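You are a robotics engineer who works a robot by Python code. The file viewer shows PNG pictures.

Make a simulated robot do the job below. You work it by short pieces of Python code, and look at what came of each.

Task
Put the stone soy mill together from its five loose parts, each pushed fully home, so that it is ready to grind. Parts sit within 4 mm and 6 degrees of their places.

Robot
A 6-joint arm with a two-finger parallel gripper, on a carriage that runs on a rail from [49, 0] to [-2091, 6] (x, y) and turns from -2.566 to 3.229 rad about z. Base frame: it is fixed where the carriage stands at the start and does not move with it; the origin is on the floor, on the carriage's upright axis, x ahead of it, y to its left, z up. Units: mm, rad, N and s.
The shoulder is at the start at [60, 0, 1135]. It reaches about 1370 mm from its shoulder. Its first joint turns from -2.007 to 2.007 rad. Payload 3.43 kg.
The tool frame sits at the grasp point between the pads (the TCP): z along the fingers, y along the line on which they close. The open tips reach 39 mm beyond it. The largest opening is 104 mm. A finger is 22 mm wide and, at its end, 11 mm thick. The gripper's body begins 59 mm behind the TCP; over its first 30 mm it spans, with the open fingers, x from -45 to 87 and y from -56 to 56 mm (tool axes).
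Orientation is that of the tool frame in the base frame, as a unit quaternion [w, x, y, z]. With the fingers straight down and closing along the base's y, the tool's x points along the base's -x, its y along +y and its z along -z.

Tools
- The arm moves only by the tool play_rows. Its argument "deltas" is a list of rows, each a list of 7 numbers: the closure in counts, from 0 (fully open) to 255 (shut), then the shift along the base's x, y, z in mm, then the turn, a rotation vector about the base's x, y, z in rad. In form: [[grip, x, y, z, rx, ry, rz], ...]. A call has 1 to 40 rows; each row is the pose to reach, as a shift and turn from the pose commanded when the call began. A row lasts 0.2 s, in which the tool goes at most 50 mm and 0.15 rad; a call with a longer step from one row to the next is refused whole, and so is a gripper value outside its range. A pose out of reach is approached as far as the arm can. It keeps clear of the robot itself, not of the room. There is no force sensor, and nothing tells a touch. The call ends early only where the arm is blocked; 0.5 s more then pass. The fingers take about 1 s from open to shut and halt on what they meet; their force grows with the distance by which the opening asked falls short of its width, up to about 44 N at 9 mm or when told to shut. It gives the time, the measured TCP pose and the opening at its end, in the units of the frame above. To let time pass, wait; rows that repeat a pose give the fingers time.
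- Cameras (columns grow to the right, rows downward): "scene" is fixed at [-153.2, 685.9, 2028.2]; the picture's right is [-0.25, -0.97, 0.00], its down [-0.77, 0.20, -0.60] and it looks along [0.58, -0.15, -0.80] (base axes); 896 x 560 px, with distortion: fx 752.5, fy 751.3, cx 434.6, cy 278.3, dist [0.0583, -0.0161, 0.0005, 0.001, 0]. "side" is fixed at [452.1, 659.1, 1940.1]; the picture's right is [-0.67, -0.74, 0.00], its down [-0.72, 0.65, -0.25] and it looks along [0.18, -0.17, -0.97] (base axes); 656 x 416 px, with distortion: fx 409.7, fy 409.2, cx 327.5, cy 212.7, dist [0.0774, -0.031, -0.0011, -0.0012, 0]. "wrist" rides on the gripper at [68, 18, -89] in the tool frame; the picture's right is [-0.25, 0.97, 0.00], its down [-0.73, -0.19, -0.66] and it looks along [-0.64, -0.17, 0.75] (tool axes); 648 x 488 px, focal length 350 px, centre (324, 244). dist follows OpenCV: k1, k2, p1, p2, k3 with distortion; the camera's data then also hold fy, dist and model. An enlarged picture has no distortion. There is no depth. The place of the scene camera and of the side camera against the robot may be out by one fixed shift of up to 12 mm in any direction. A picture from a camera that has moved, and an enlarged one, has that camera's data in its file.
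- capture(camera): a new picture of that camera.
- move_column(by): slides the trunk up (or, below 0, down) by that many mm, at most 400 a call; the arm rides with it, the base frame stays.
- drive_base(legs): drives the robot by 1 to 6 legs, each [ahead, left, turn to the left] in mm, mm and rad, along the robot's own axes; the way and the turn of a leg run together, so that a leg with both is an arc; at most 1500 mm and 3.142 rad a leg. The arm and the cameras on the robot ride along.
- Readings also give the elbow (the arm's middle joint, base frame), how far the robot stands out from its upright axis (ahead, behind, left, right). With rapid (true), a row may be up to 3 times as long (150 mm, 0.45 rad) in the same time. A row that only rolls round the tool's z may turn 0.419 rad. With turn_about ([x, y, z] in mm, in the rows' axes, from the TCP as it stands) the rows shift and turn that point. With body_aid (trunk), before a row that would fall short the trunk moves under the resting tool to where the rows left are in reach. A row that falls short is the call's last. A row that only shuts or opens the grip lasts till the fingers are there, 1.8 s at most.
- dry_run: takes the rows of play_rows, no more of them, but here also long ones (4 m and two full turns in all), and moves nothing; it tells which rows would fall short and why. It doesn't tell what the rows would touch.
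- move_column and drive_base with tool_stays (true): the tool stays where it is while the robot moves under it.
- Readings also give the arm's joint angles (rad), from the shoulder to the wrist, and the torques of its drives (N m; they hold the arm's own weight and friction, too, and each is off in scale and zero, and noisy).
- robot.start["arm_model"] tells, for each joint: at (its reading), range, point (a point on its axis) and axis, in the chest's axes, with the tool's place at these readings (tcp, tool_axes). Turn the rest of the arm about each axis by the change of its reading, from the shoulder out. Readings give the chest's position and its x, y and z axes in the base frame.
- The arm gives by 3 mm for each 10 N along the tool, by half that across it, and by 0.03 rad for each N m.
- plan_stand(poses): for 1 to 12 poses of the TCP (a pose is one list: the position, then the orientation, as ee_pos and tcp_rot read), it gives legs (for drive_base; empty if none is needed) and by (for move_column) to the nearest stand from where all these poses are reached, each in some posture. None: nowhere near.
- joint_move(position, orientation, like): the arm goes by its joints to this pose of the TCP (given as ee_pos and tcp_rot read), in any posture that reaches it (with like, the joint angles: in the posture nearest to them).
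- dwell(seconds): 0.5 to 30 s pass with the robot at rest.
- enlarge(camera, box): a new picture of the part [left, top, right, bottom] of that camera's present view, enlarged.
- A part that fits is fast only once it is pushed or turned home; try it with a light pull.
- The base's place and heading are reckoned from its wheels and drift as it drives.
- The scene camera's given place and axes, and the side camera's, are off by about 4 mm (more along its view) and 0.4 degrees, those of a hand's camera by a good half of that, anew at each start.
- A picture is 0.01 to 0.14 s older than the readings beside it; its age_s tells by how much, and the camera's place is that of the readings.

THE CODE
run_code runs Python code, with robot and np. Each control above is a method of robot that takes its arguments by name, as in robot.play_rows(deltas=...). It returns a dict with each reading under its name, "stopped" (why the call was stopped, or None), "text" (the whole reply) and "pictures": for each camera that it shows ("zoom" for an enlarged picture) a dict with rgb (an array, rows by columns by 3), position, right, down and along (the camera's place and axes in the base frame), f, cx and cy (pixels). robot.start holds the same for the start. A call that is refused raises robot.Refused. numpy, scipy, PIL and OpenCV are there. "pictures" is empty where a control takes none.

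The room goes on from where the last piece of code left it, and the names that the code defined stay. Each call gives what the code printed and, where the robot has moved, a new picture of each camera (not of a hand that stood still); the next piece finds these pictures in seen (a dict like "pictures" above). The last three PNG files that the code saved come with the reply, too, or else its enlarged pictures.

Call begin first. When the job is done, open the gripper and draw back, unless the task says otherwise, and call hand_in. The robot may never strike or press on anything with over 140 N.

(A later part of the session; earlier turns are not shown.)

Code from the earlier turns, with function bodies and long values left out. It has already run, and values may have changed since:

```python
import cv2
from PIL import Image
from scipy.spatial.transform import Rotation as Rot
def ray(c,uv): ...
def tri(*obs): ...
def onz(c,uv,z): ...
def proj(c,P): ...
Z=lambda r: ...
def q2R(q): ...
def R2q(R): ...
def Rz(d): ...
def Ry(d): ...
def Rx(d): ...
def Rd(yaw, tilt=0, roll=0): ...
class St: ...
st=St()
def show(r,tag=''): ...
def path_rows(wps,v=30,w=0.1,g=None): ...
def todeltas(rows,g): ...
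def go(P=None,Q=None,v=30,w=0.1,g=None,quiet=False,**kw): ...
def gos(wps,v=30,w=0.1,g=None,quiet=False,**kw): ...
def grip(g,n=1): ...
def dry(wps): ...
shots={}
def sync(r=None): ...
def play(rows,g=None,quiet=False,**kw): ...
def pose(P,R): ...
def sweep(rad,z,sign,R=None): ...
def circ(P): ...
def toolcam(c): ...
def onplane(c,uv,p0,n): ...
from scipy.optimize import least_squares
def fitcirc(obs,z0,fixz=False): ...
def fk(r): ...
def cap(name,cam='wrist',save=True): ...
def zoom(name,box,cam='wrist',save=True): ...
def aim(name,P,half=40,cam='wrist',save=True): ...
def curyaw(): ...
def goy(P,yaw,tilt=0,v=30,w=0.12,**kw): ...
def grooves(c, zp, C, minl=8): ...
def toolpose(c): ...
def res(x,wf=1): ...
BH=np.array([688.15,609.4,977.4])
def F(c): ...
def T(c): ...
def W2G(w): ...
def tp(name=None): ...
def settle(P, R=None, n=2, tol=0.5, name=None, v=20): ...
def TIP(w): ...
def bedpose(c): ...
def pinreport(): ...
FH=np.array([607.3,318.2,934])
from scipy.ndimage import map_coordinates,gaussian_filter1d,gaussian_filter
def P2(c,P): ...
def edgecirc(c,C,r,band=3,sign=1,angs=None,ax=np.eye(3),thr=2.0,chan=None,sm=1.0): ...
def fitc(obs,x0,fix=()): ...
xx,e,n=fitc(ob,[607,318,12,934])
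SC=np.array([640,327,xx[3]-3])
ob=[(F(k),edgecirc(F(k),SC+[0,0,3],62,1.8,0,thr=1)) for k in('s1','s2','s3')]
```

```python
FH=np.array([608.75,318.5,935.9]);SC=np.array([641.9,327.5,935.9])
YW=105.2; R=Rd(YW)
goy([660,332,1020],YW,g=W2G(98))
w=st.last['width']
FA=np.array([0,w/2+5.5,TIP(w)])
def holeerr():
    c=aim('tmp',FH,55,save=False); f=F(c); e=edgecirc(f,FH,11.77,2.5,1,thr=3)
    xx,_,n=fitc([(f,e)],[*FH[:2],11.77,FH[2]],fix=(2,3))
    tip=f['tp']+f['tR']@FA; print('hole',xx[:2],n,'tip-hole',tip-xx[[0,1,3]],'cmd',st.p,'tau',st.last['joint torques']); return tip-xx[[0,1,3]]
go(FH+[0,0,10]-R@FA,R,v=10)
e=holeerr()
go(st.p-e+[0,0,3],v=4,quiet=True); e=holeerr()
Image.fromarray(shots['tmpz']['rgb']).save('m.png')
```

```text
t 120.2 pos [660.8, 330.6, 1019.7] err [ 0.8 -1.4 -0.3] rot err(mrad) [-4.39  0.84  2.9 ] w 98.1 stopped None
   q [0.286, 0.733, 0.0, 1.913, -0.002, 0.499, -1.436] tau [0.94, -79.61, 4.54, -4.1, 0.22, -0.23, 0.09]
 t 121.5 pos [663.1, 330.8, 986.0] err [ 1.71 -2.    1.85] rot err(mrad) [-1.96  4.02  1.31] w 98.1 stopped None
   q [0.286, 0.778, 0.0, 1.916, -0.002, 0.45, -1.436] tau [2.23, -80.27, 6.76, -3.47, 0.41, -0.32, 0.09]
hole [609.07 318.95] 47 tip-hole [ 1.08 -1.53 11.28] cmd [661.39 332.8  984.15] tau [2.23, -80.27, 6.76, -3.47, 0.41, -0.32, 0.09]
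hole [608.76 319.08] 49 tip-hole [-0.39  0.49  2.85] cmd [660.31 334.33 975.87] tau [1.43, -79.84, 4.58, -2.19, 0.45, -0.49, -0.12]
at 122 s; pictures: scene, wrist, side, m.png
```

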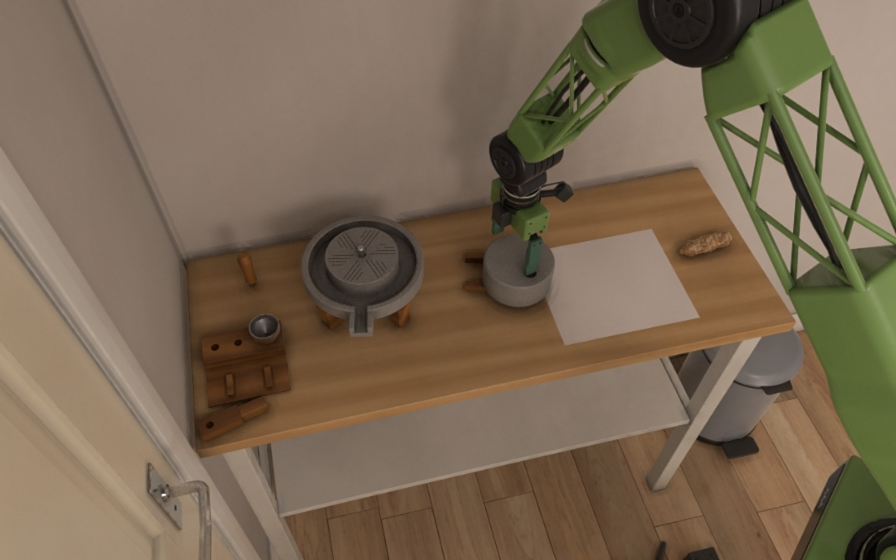

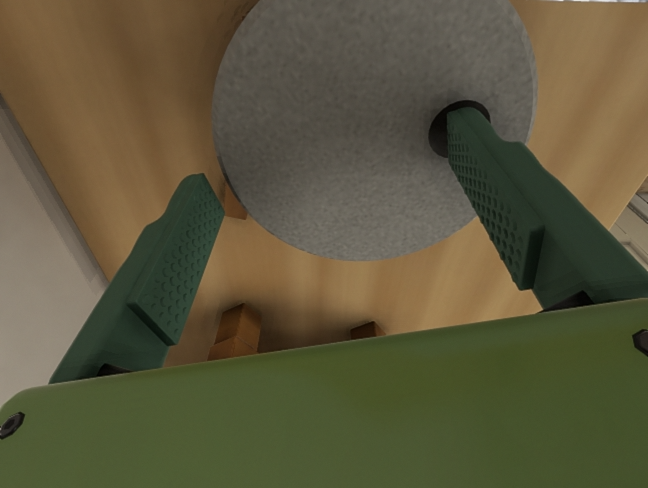

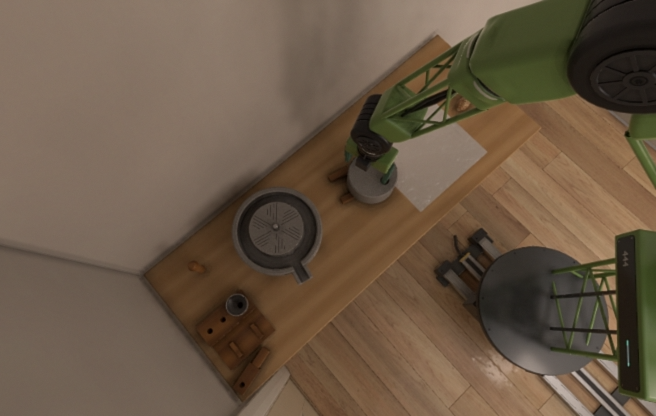

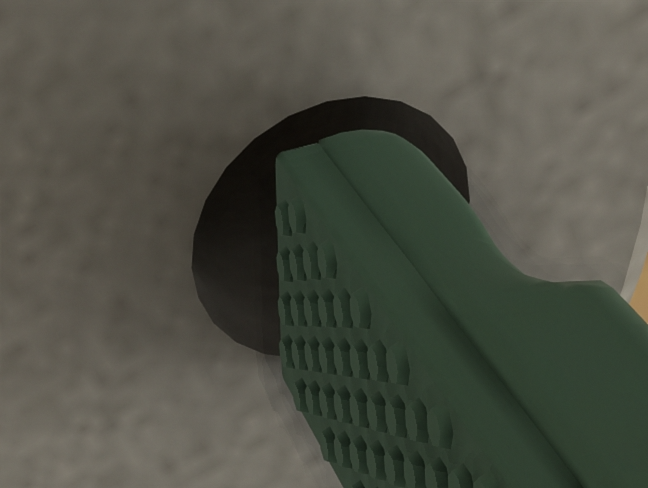

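```python
go(st.p+R@np.array([0.5,0.5,0])-[0,0,1],v=2,quiet=True); e=holeerr(); print(R.T@e)
z0=st.p[2]-e[2]
for k in range(7):
    go(st.p-[0,0,2],v=2,quiet=True); p,Rm=tp('tmp'); tip=p+Rm@FA; print('tip-hole',R.T@(tip-[608.85,318.9,935.9]),'lag',p[2]-st.p[2],st.last['width'],st.last['joint torques'])
    if p[2]-st.p[2]>4.5: break
aim('k1',FH,55)
```

```text
hole [607.72 318.49] 49 tip-hole [-0.19 -0.71  1.83] cmd [659.96 333.72 974.87] tau [1.55, -81.32, 4.1, -3.13, 0.47, -0.24, 0.11]
[ 0.64  0.37 -1.83]
tip-hole [0.45 0.59 0.04] lag 1.0990875590468931 98.1 [2.55, -80.78, 4.73, -3.42, 0.54, -0.27, 0.07]
tip-hole [0.04 1.55 2.55] lag 0.6040420354352136 98.1 [3.13, -79.51, 5.92, -1.85, 0.15, -0.34, -0.23]
tip-hole [-0.05  1.16  4.37] lag 0.7329192997362952 98.1 [3.65, -80.95, 4.88, -3.54, 0.18, 0.06, -0.14]
tip-hole [0.33 0.6  5.68] lag 1.4596235648058382 98.1 [2.77, -81.03, 4.17, -3.93, 0.51, -0.66, 0.12]
tip-hole [0.58 1.03 7.96] lag 1.1468402150453585 98.1 [1.28, -83.12, 5.36, -3.07, 0.43, -0.67, -0.05]
tip-hole [ 0.52  1.3  10.29] lag 0.8388154719716567 98.1 [3.21, -81.4, 4.09, -4.66, 0.3, -0.37, -0.08]
tip-hole [ 0.15  2.   11.96] lag 1.1438511890469272 98.1 [1.03, -81.63, 5.4, -1.1, 0.34, -0.2, 0.18]
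at 127 s; pictures: scene, wrist, side, k1z.png
```

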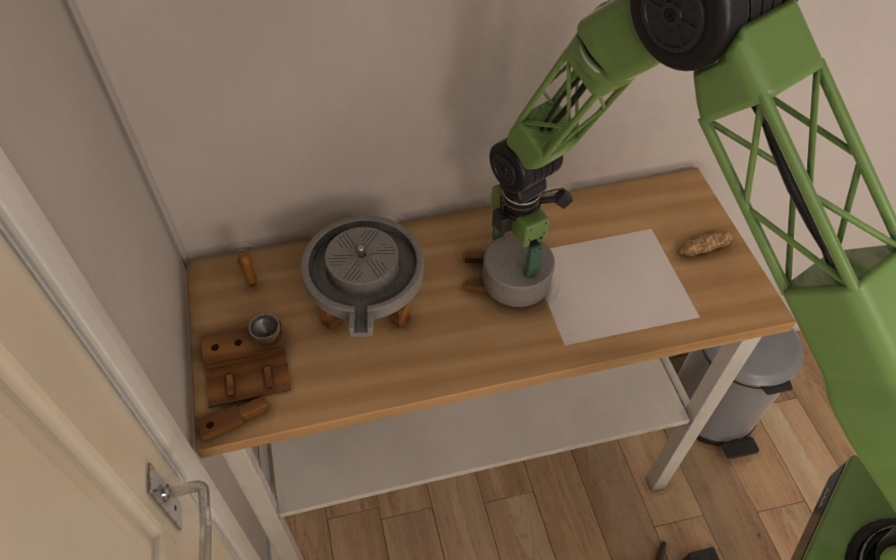

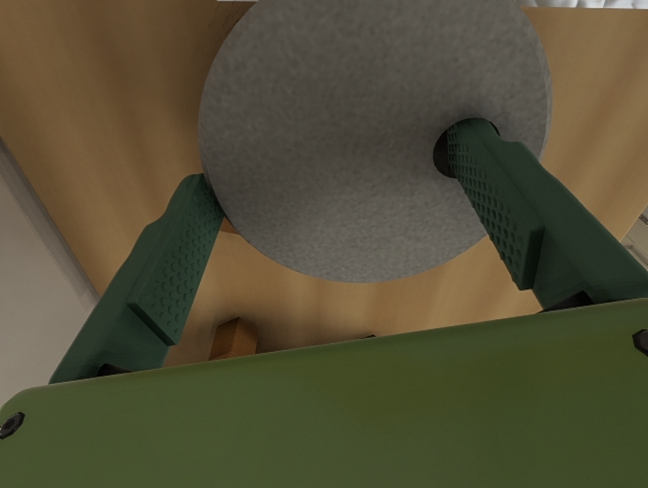

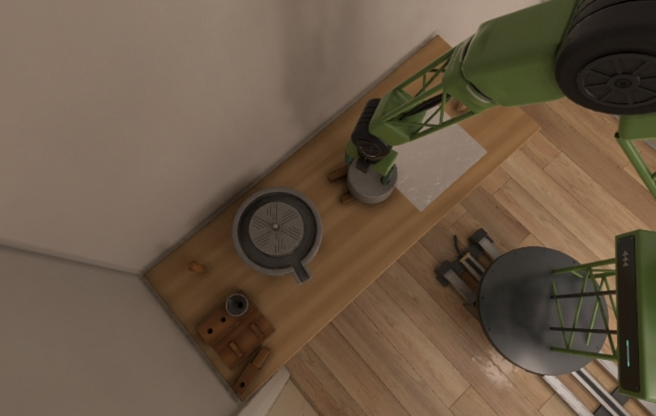

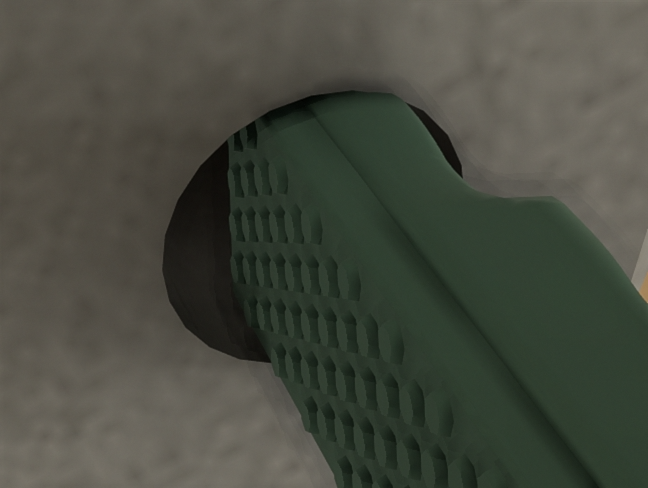

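```python
for k in range(4):
    go(st.p-[0,0,3]-R@np.array([0,0.15,0]),v=2,quiet=True); p,Rm=tp('tmp'); tip=p+Rm@FA; print('tip-hole',R.T@(tip-[608.85,318.9,935.9]),'lag',p[2]-st.p[2],st.last['width'],st.last['joint torques'])
    if p[2]-st.p[2]>4: break
aim('k2',FH,55)
aim('k2s',SC,45,cam='scene')
```

```text
tip-hole [-0.63  0.89 15.75] lag 0.36924561902469577 98.1 [0.45, -81.96, 3.93, -3.64, 0.41, -0.1, 0.34]
tip-hole [ 0.37  2.09 18.76] lag 0.3489299611669594 98.1 [2.24, -82.08, 5.5, -1.31, 0.53, -0.04, -0.05]
tip-hole [-0.39  0.74 21.89] lag 0.23030349692794516 98.1 [2.4, -81.84, 5.91, -2.15, 0.39, -0.68, -0.03]
tip-hole [-0.19  0.83 23.6 ] lag 1.5877261738974084 98.1 [3.13, -78.32, 6.36, -3.11, 0.3, -0.35, -0.23]
at 129 s; pictures: scene, wrist, side, k2z.png, k2sz.png
```

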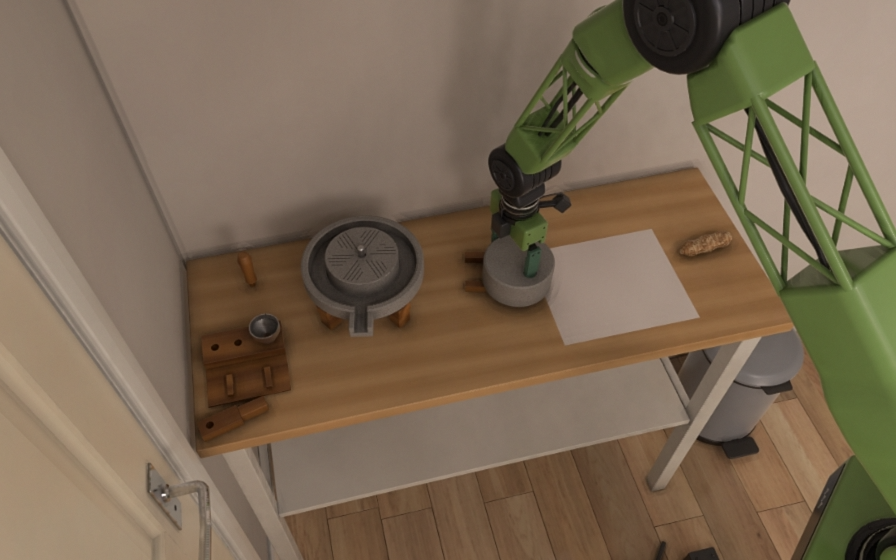

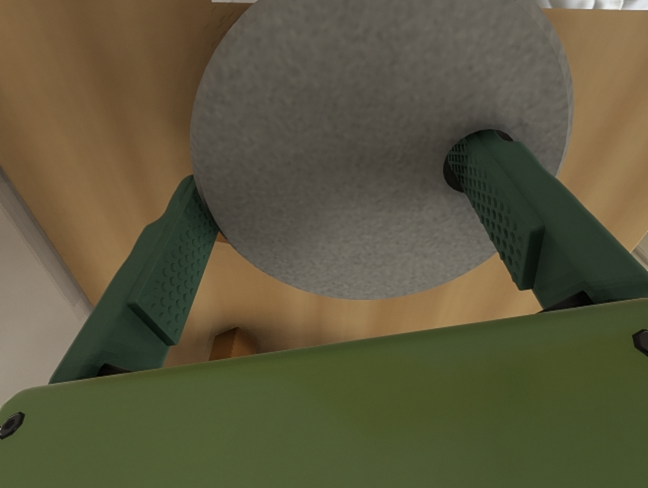

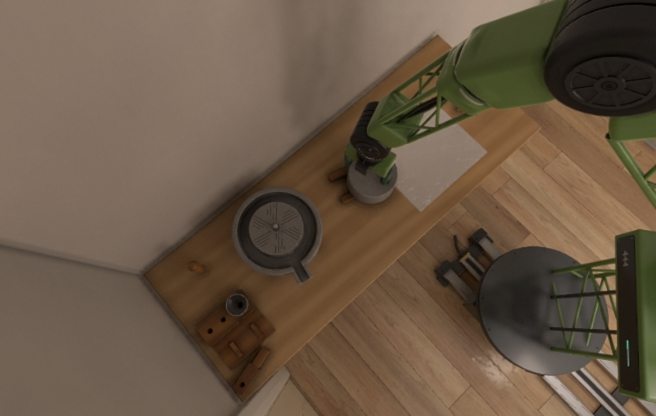

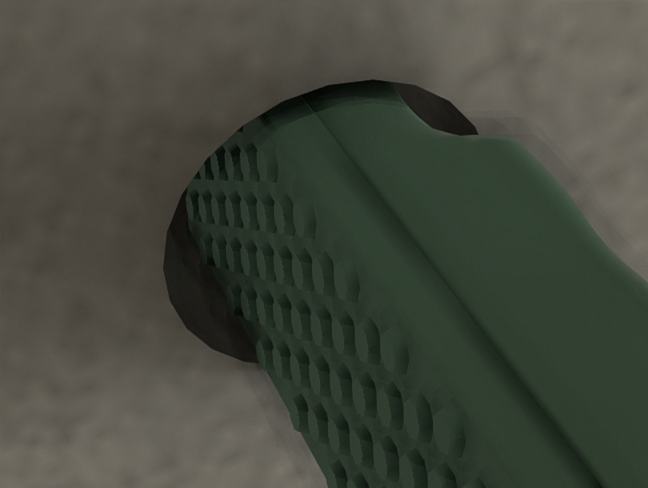

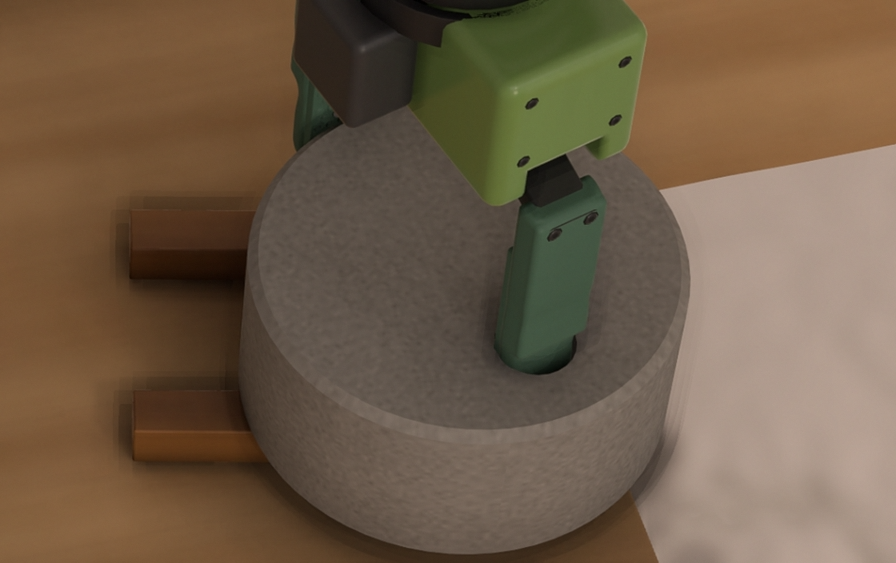

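```python
def taus(n=4):
    return np.mean([robot.dwell(seconds=0.5)['joint torques'] for _ in range(n)],0)
go(st.p+[0,0,0.5]+R@np.array([0,1.0,0]),v=2,quiet=True)
t0=taus()
grip(W2G(94)); grip(255,3)
cap('k3',save=False)
for k in range(3):
    go(st.p+[0,0,6],v=2,quiet=True); p,Rm=tp('tmp'); print(p,'lag',p[2]-st.p[2],Rot.from_matrix(Rm@R.T).as_rotvec()*1e3,st.last['width'],st.last['joint torques'])
t1=taus(); print(t0,t1)
aim('k4',FH+[0,0,12],55)
aim('k4s',SC,45,cam='scene')
```

```text
t 132.1 pos [658.7, 333.9, 949.2] err [-0.88  0.29 -0.17] rot err(mrad) [-4.39  0.84  5.7 ] w 94.4 stopped None
   q [0.281, 0.82, 0.0, 1.929, -0.007, 0.394, -1.431] tau [0.97, -82.96, 5.69, -3.46, 1.01, -1.08, -0.03]
 t 133.1 pos [658.9, 333.7, 949.1] err [-0.68  0.09 -0.27] rot err(mrad) [-4.39  0.84  4.11] w 94.0 stopped None
   q [0.283, 0.82, 0.0, 1.929, -0.007, 0.394, -1.429] tau [-0.21, -82.18, 5.96, -5.04, 0.45, -0.25, -0.14]
[658.88 333.44 949.68] lag -5.6920744804920105 [-2.92 -1.15  4.34] 94.0 [3.87, -96.24, 4.63, -5.95, 0.36, -0.15, 0.29]
[659.97 332.14 962.88] lag 1.5077048658525882 [-1.32 -9.42  4.58] 94.0 [2.0, -93.68, 4.7, -5.93, 0.44, 0.04, -0.2]
[658.45 333.57 968.61] lag 1.232899813975905 [-2.66  2.75  3.59] 94.0 [4.41, -98.26, 5.51, -5.67, 0.35, -0.26, 0.1]
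[  0.66 -80.05   5.35  -2.13   0.65   0.11   0.13] [  2.22 -99.36   5.81  -5.98   0.53   0.11   0.08]
at 139 s; pictures: scene, wrist, side, k4z.png, k4sz.png
```

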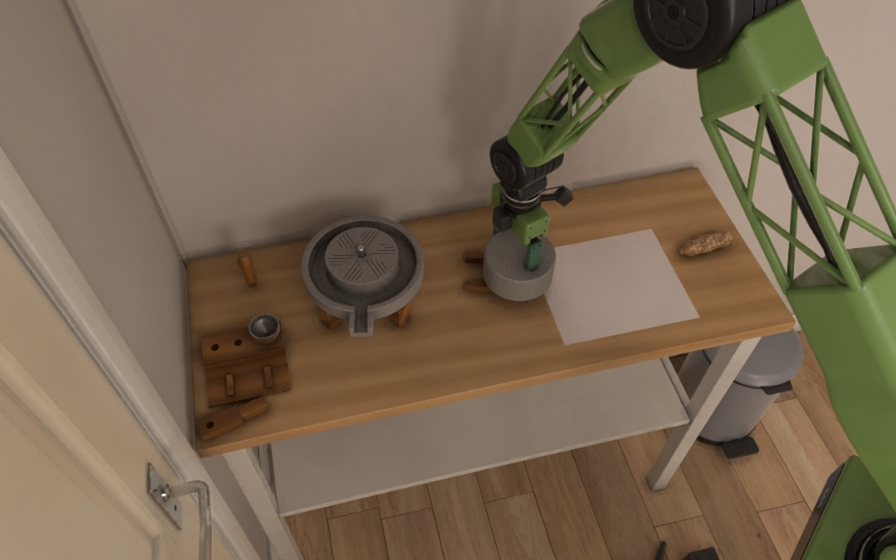

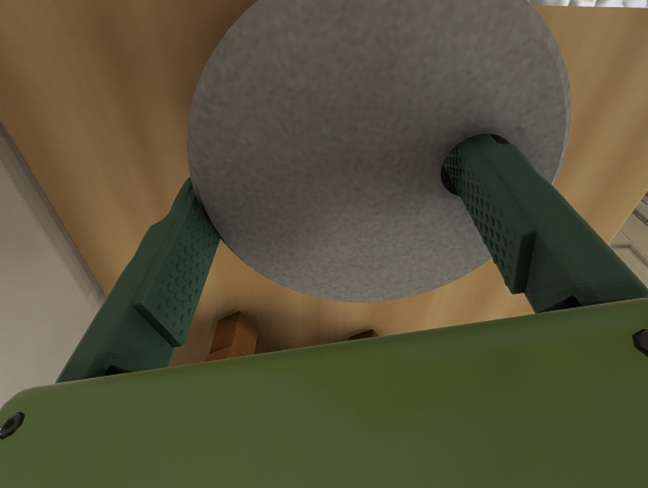

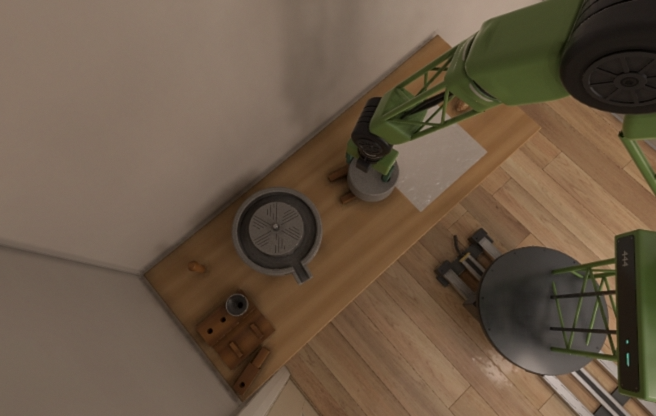

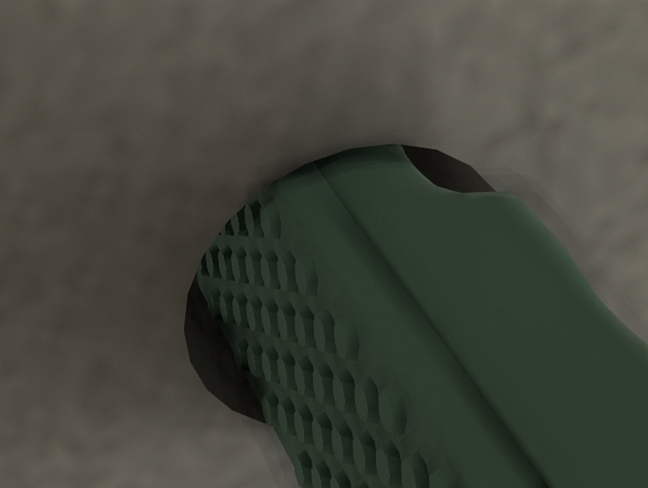

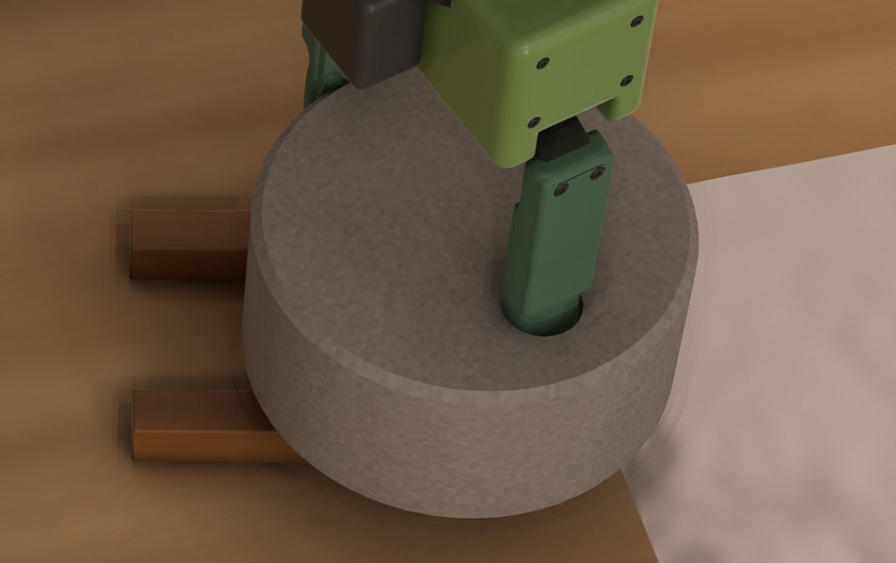

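```python
chroma=lambda g:(g[...,0]-g[...,2])*2
def stoneinhand(k,zt=13.4,show_=False):
    c=T(k)
    e=edgecirc(c,[0,17.3,zt+3],64.3,4,1,chan=chroma,thr=4,angs=np.arange(0,360,3))
    e=[u for u in e if not(u[0]>455 and u[1]>150 and u[1]<260 and u[0]<560 and (u[0]-455)*0.9+150>u[1]-110 and u[1]>170) and not (u[0]<235 and 165<u[1]<250)]
    r=fitc([(c,e)],[0,17.3,64.3,zt+3],fix=(3,)); r2=fitc([(c,e)],[0,17.3,64.3,zt+3],fix=(2,))
    if show_:
        im=c['rgb'].copy()
        for u in e: cv2.circle(im,(int(u[0]),int(u[1])),1,(255,0,0),-1)
        Image.fromarray(im).save('m.png')
    return r,r2
for k in('k2','k3','k4'): print(k,stoneinhand(k,show_=True))
c=T('k4z')
for zt in (12.4,13.4,14.4,15.4): print(fitc([(c,[(184,328),(197,273),(232,223),(280,181),(340,152),(400,144),(436,150),(472,168),(495,190),(192,372),(208,393),(232,412),(262,422)])],[0,52,11.8,zt],fix=(3,)))
```

```text
k2 ((array([ 1.28, 18.76, 63.26, 16.4 ]), np.float64(0.11242283444648393), 71), (array([ 0.18, 18.77, 64.3 , 18.16]), np.float64(0.11373182277175431), 71))
k3 ((array([ 0.22, 17.74, 63.8 , 16.4 ]), np.float64(0.14538782516368798), 69), (array([-0.31, 17.74, 64.3 , 17.23]), np.float64(0.14697336016693896), 69))
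k4 ((array([ 0.25, 17.77, 63.79, 16.4 ]), np.float64(0.13091399697742645), 69), (array([-0.29, 17.77, 64.3 , 17.25]), np.float64(0.13098205161159626), 69))
(array([ 0.89, 51.88, 11.66, 12.4 ]), np.float64(0.06424265933685369), 13)
(array([ 0.24, 52.21, 11.77, 13.4 ]), np.float64(0.06473069061726022), 13)
(array([-0.42, 52.54, 11.88, 14.4 ]), np.float64(0.06521508411347554), 13)
(array([-1.07, 52.87, 12.  , 15.4 ]), np.float64(0.06569586179772813), 13)
at 139 s; pictures: m.png
```

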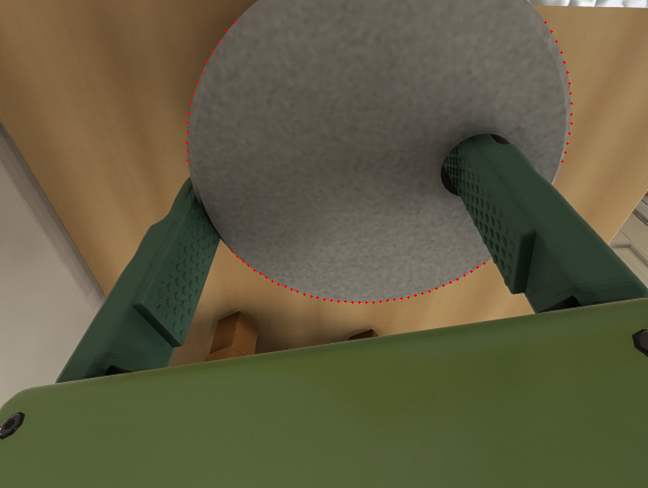

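```python
SB=np.array([0,17.8,73.8])
def sm(P0,P1,y0,y1,n):
    rows=[]
    for i in range(1,n+1):
        s=i/n; s=s*s*(3-2*s); Q=Rd(y0+(y1-y0)*s); rows.append((np.array(P0)+(np.array(P1)-P0)*s-Q@SB,Q))
    return rows
B0=st.p+st.R@SB; print(B0)
B1=np.array([630,380,930.])
play(sm(B0,np.array([630,335,930.]),YW,YW,10))
B0=st.p+st.R@SB
play(sm(B0,np.array([630,335,930.]),YW,-50,40))
cap('k5',save=False); print(stoneinhand('k5',show_=True))
```

```text
[642.4  328.95 893.57]
 t 140.9 pos [647.7, 340.7, 1003.5] err [ 0.52  1.03 -0.3 ] rot err(mrad) [-2.8  -0.37  2.9 ] w 94.0 stopped None
   q [0.269, 0.744, 0.0, 1.941, -0.003, 0.459, -1.421] tau [5.08, -97.1, 7.34, -5.96, 0.44, 0.3, 0.12]
 t 150.7 pos [616.6, 321.6, 1003.5] err [ 0.24 -1.96 -0.3 ] rot err(mrad) [-0.85 -1.81  3.52] w 94.0 stopped None
   q [0.272, 0.717, 0.0, 2.025, -0.005, 0.4, 1.288] tau [1.68, -93.11, 6.32, -6.64, 0.64, -0.66, 0.29]
((array([ 0.27, 17.63, 63.85, 16.4 ]), np.float64(0.07323589728945024), 48), (array([-0.2 , 17.63, 64.3 , 17.15]), np.float64(0.07374032650253781), 48))
at 151 s; pictures: scene, wrist, side, m.png
```

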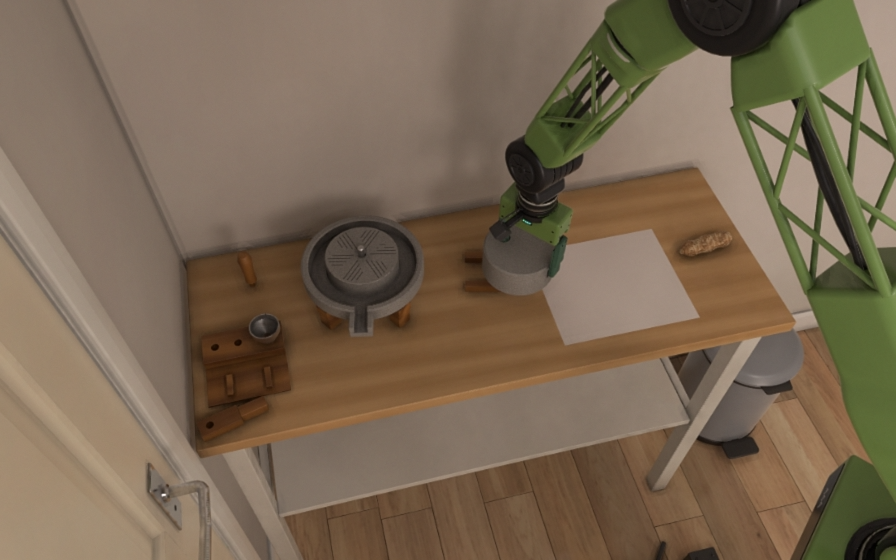

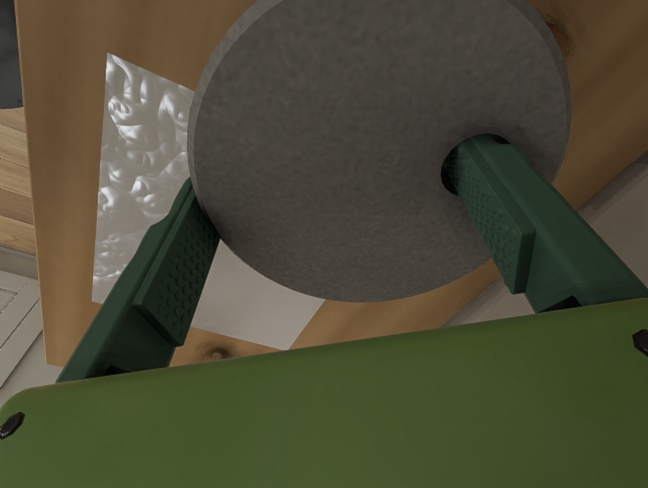

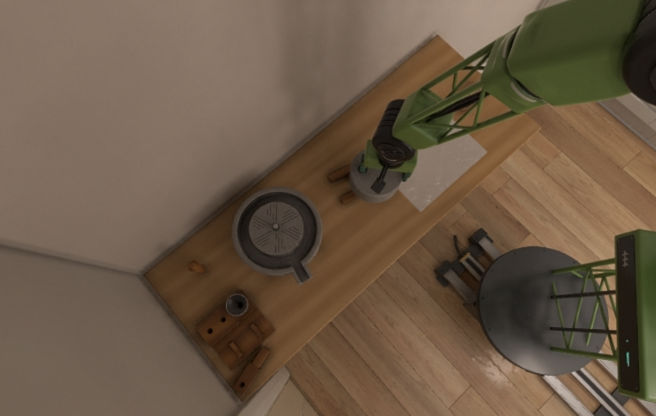

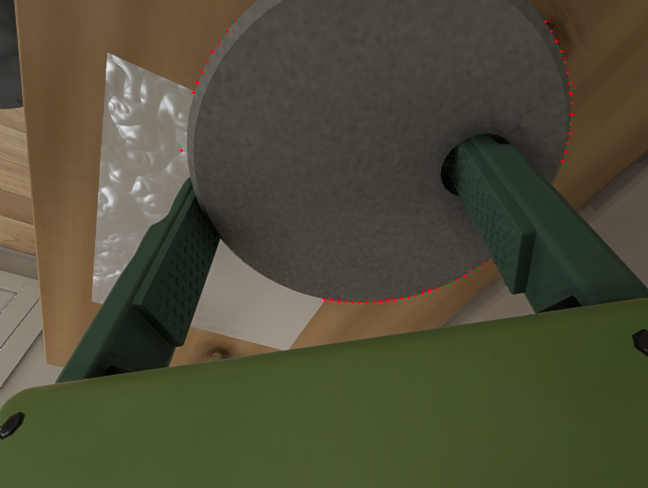

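```python
R=Rd(-50)
play(sm(st.p+R@SB,np.array([630,370,1025.]),-50,-50,12))
play(sm(st.p+R@SB,np.array([688.2,609.4,1025.]),-50,-50,22))
p,Rm=settle(np.array([688.2,609.45,1006.])-R@SB,R,v=5,name='k6')
print(p+Rm@SB-BH)
aim('k6s',BH+[0,0,30],50,cam='scene')
aim('k6t',BH+[0,0,30],42,cam='side')
```

```text
t 153.5 pos [615.3, 359.9, 1098.5] err [-1.06  1.34 -0.3 ] rot err(mrad) [-0.85 -1.81  3.52] w 94.0 stopped None
   q [0.229, 0.611, 0.0, 1.95, -0.003, 0.579, 1.332] tau [2.53, -89.27, 6.71, -8.6, 0.54, -0.85, 0.27]
 t 158.2 pos [674.8, 598.5, 1100.8] err [0.24 0.54 2.  ] rot err(mrad) [-0.85 -1.81  3.52] w 94.0 stopped None
   q [0.016, 0.799, 0.0, 1.491, -0.003, 0.85, 1.543] tau [1.36, -110.48, 4.59, -11.7, 0.62, -0.75, 0.02]
settled [ 674.48  598.34 1080.39] err [-0.08  0.33  0.59] rot [-2.13 -1.37  1.68] cmd-P [0.08 0.98 0.28] w 94.0 tau [3.06, -112.65, 7.04, -11.36, 0.23, -0.59, 0.33]
[ 0.05  0.25 29.19]
at 161 s; pictures: scene, wrist, side, k6sz.png, k6tz.png
```

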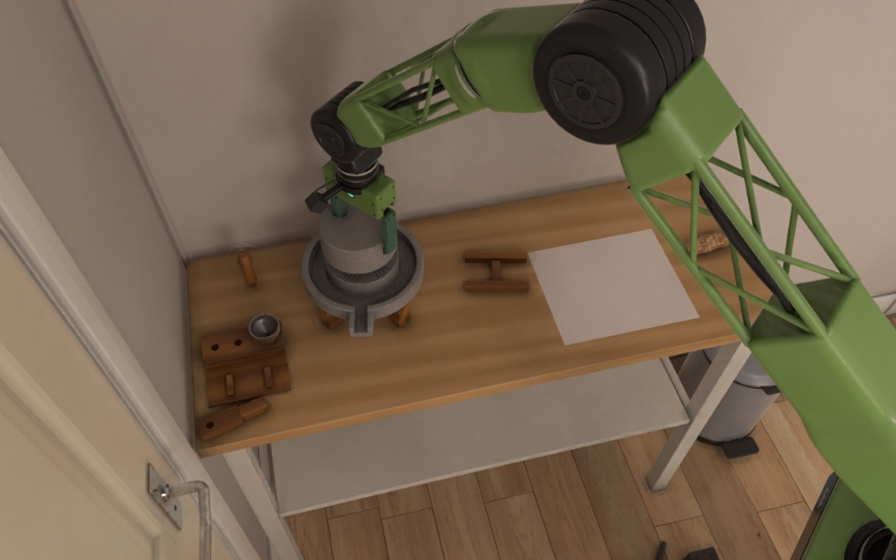

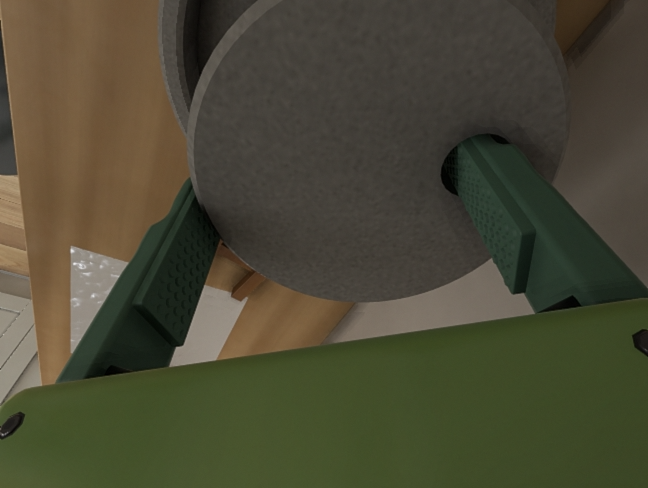

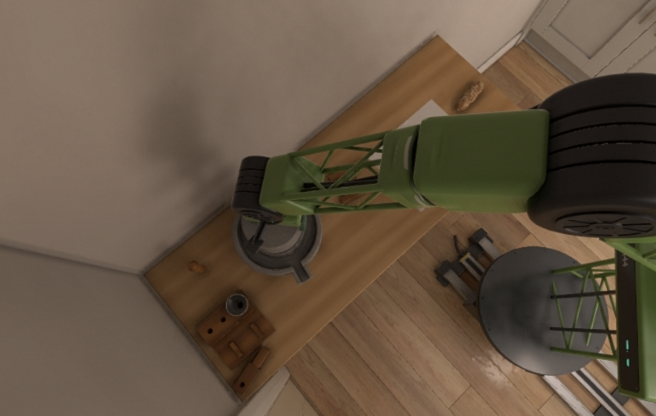

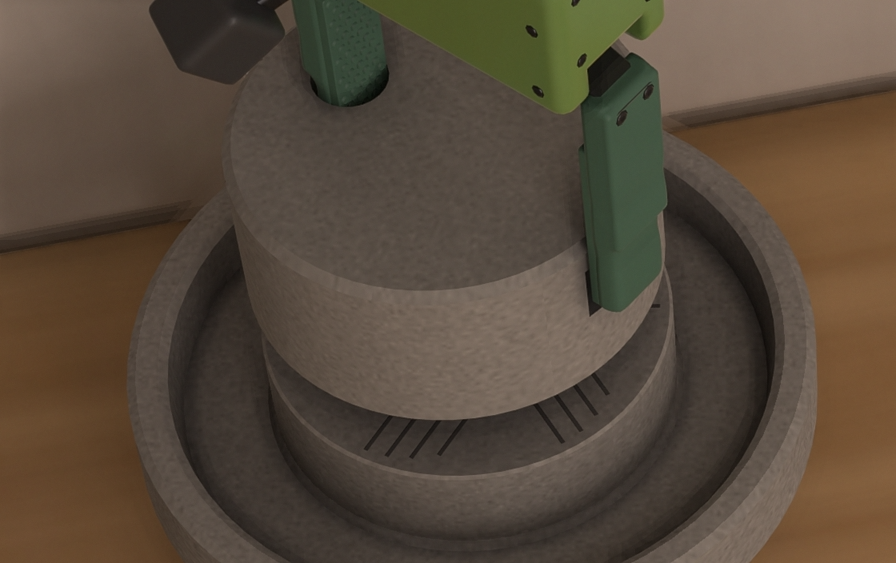

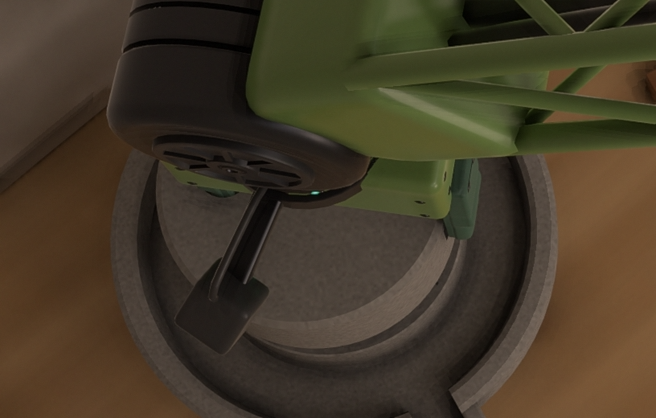

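```python
def stonerep():
    p,Rm=tp('tmp'); b=p+Rm@SB-BH; lag=p[2]-st.p[2]
    print('bottom-bed',b,'lag %.1f'%lag,'rot',Rot.from_matrix(Rm@R.T).as_rotvec()*1e3,st.last['width'],st.last['joint torques']); return b,lag
for dz in (5,3,3,3,3):
    go(st.p-[0,0,dz],v=1.5,quiet=True); b,lag=stonerep()
    if lag>3.5: break
```

```text
bottom-bed [-0.3   1.11 25.41] lag 1.5 rot [-1.05 -1.72  1.7 ] 94.0 [1.39, -110.92, 6.07, -12.32, 0.49, -0.63, 0.06]
bottom-bed [ 0.56  0.55 21.06] lag 0.2 rot [-1.47 -1.59  1.76] 94.0 [1.01, -112.87, 6.05, -13.06, 0.26, -0.35, 0.01]
bottom-bed [ 0.18  0.48 18.51] lag 0.6 rot [-1.39 -2.07  2.42] 94.0 [3.86, -110.12, 5.91, -10.01, 0.51, -0.64, 0.23]
bottom-bed [ 0.33  0.18 15.52] lag 0.6 rot [-1.75 -1.49  1.94] 94.0 [-0.37, -112.11, 6.5, -12.47, 0.54, -0.49, 0.08]
bottom-bed [ 0.28  1.02 12.64] lag 0.8 rot [-2.19 -1.53  1.99] 94.0 [1.37, -111.45, 5.05, -11.37, 0.46, -0.29, 0.03]
at 164 s; pictures: scene, wrist, side
```

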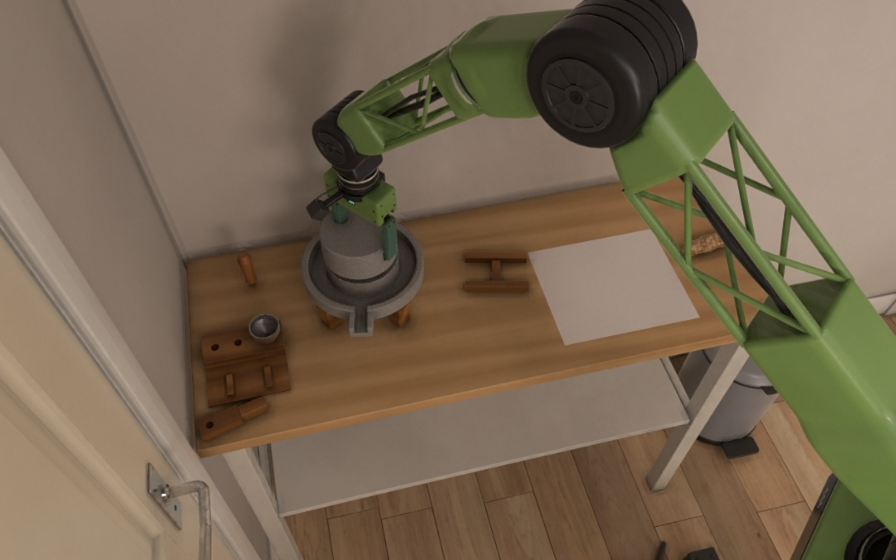

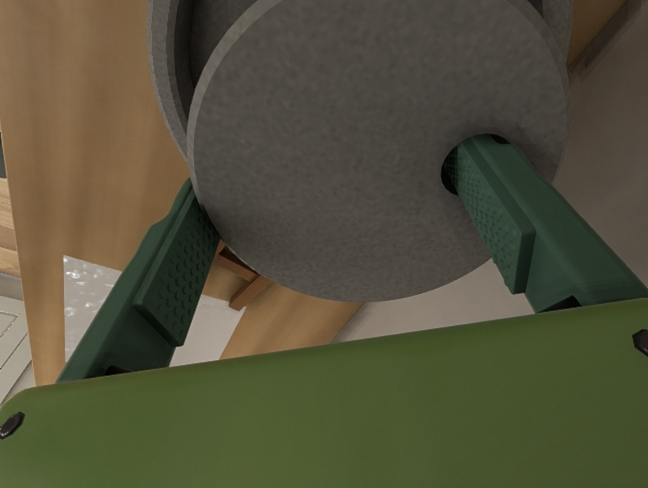

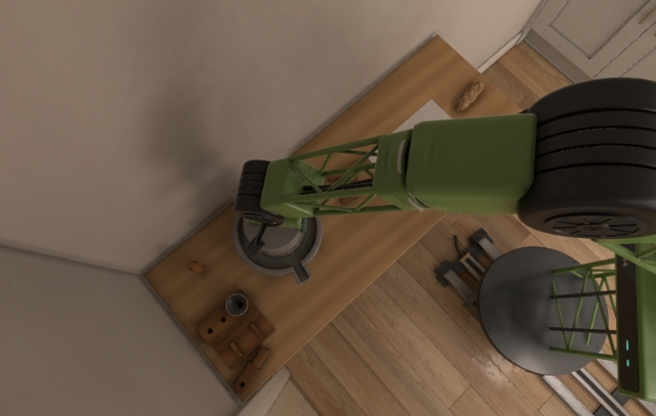

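```python
for dz in (4,4,3,2,2,2,2,2):
    go(st.p-[0,0,dz],v=1.5,quiet=True); b,lag=stonerep()
    if lag>6.5 or st.last['joint torques'][1]>-86: break
aim('k7s',BH+[0,0,20],50,cam='scene')
```

```text
bottom-bed [-0.32  0.29  8.86] lag 1.0 rot [-1.62 -1.15  1.87] 94.0 [0.53, -112.87, 6.08, -11.57, 0.39, -0.73, -0.19]
bottom-bed [ 0.59 -0.07  4.9 ] lag 1.0 rot [-1.19 -1.93  1.85] 94.0 [1.72, -112.22, 4.32, -13.67, 0.83, -0.87, 0.28]
bottom-bed [0.01 0.83 0.82] lag -0.1 rot [-1.56 -1.29  2.04] 94.0 [1.61, -114.31, 4.94, -12.37, 0.44, -0.53, 0.23]
bottom-bed [-0.13  0.43  0.75] lag 1.8 rot [ 2.65 -1.94  3.67] 94.0 [1.0, -109.35, 5.89, -10.76, 0.45, -0.93, -0.23]
bottom-bed [-0.12 -0.13  0.75] lag 3.8 rot [ 3.77 -4.56  2.13] 94.0 [0.36, -101.51, 3.39, -11.81, 0.4, 0.98, 0.21]
bottom-bed [-0.38 -0.06  0.95] lag 5.9 rot [ 5.41 -7.15  3.1 ] 94.0 [1.53, -95.52, 4.58, -8.46, 0.09, -0.93, 0.38]
bottom-bed [ 0.18 -0.19  1.06] lag 7.9 rot [  6.98 -10.94   1.91] 94.0 [0.75, -88.01, 5.87, -6.76, 0.19, -1.51, 0.14]
at 170 s; pictures: scene, wrist, side, k7sz.png
```

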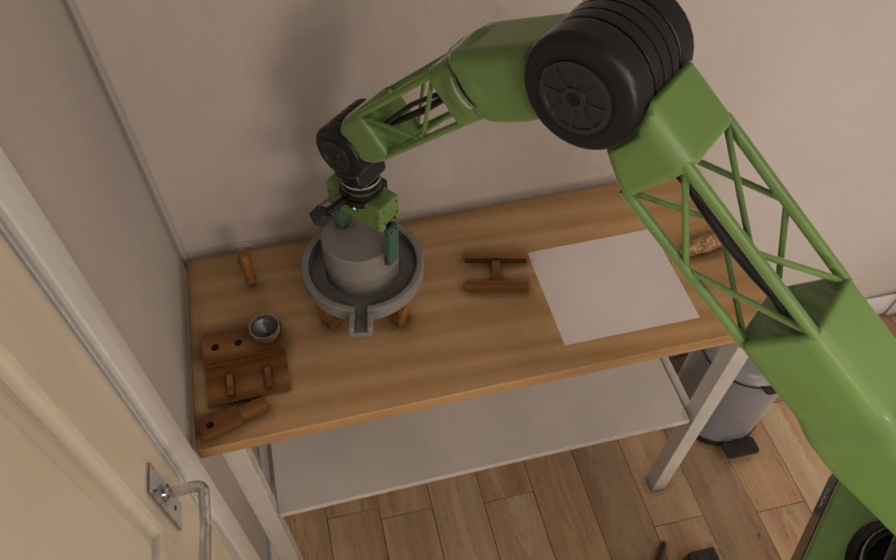

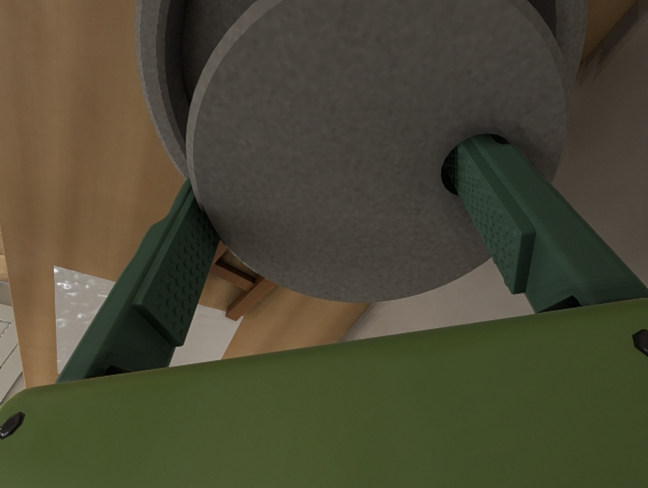

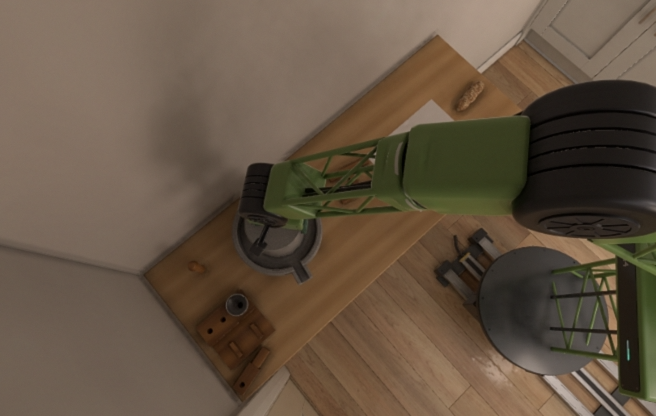

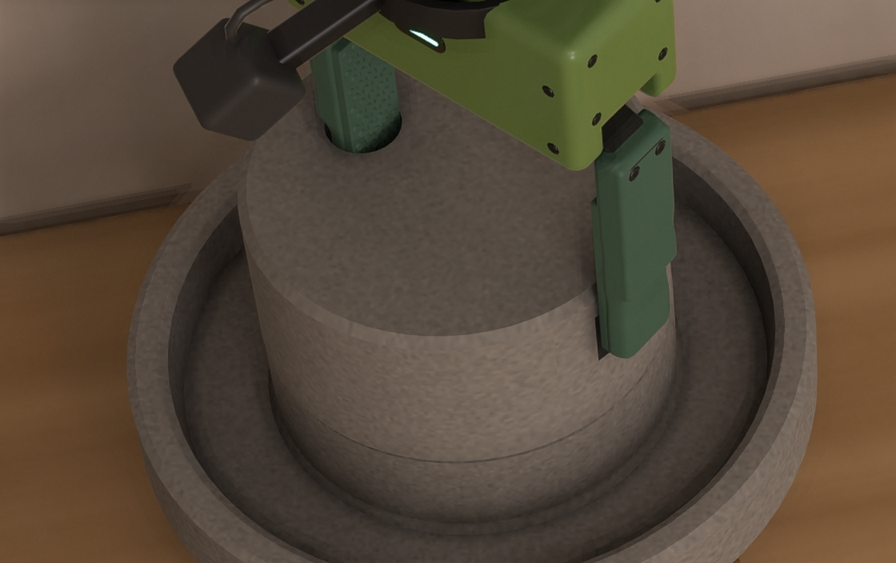

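```python
go(st.p+[0,0,4],v=2,quiet=True); stonerep()
go(st.p+R@np.array([0,-1.0,0]),g=W2G(97.6),quiet=True); grip(st.g,3); stonerep()
for dz in (5,5,6,8,10):
    go(st.p+[0,0,dz],v=2,quiet=True); b,lag=stonerep()
    if lag<-3.5 or st.last['joint torques'][1]<-101: print('held');break
aim('k8s',BH+[0,0,30],50,cam='scene')
```

```text
bottom-bed [ 1.08 -0.28  0.96] lag 3.9 rot [  6.08 -10.47   2.64] 94.0 [0.88, -99.76, 5.92, -8.33, 0.36, -1.06, -0.04]
 t 172.4 pos [675.6, 597.2, 1048.3] err [ 1.72 -1.14  0.22] rot err(mrad) [0.84 1.81 1.71] w 97.6 stopped None
   q [0.017, 0.846, 0.0, 1.515, 0.002, 0.782, 1.538] tau [-0.13, -89.44, 7.04, -6.18, 0.66, -0.16, -0.19]
bottom-bed [ 0.1  -1.25 -2.67] lag 0.5 rot [0.52 1.54 2.19] 97.6 [-0.13, -89.44, 7.04, -6.18, 0.66, -0.16, -0.19]
bottom-bed [-0.9  -0.23  1.86] lag 0.0 rot [0.1  2.43 1.78] 97.6 [0.35, -88.92, 5.51, -6.68, 0.68, -0.55, 0.01]
bottom-bed [-1.53 -0.92  6.66] lag -0.2 rot [-0.51  2.56  1.73] 97.6 [-0.29, -87.19, 5.83, -6.26, 0.23, -0.17, -0.22]
bottom-bed [-0.61 -0.19 14.48] lag 1.6 rot [-0.18  2.38  1.77] 97.6 [0.9, -88.42, 5.41, -4.77, 0.55, -0.15, 0.07]
bottom-bed [-1.04 -0.55 22.54] lag 1.7 rot [-0.75  1.9   1.76] 97.6 [2.59, -86.76, 7.19, -6.13, 0.61, -0.36, 0.04]
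bottom-bed [-1.21 -0.73 32.42] lag 1.6 rot [-0.76  2.16  2.45] 97.6 [1.56, -86.93, 5.78, -8.28, 0.66, -0.32, -0.05]
at 178 s; pictures: scene, wrist, side, k8sz.png
```

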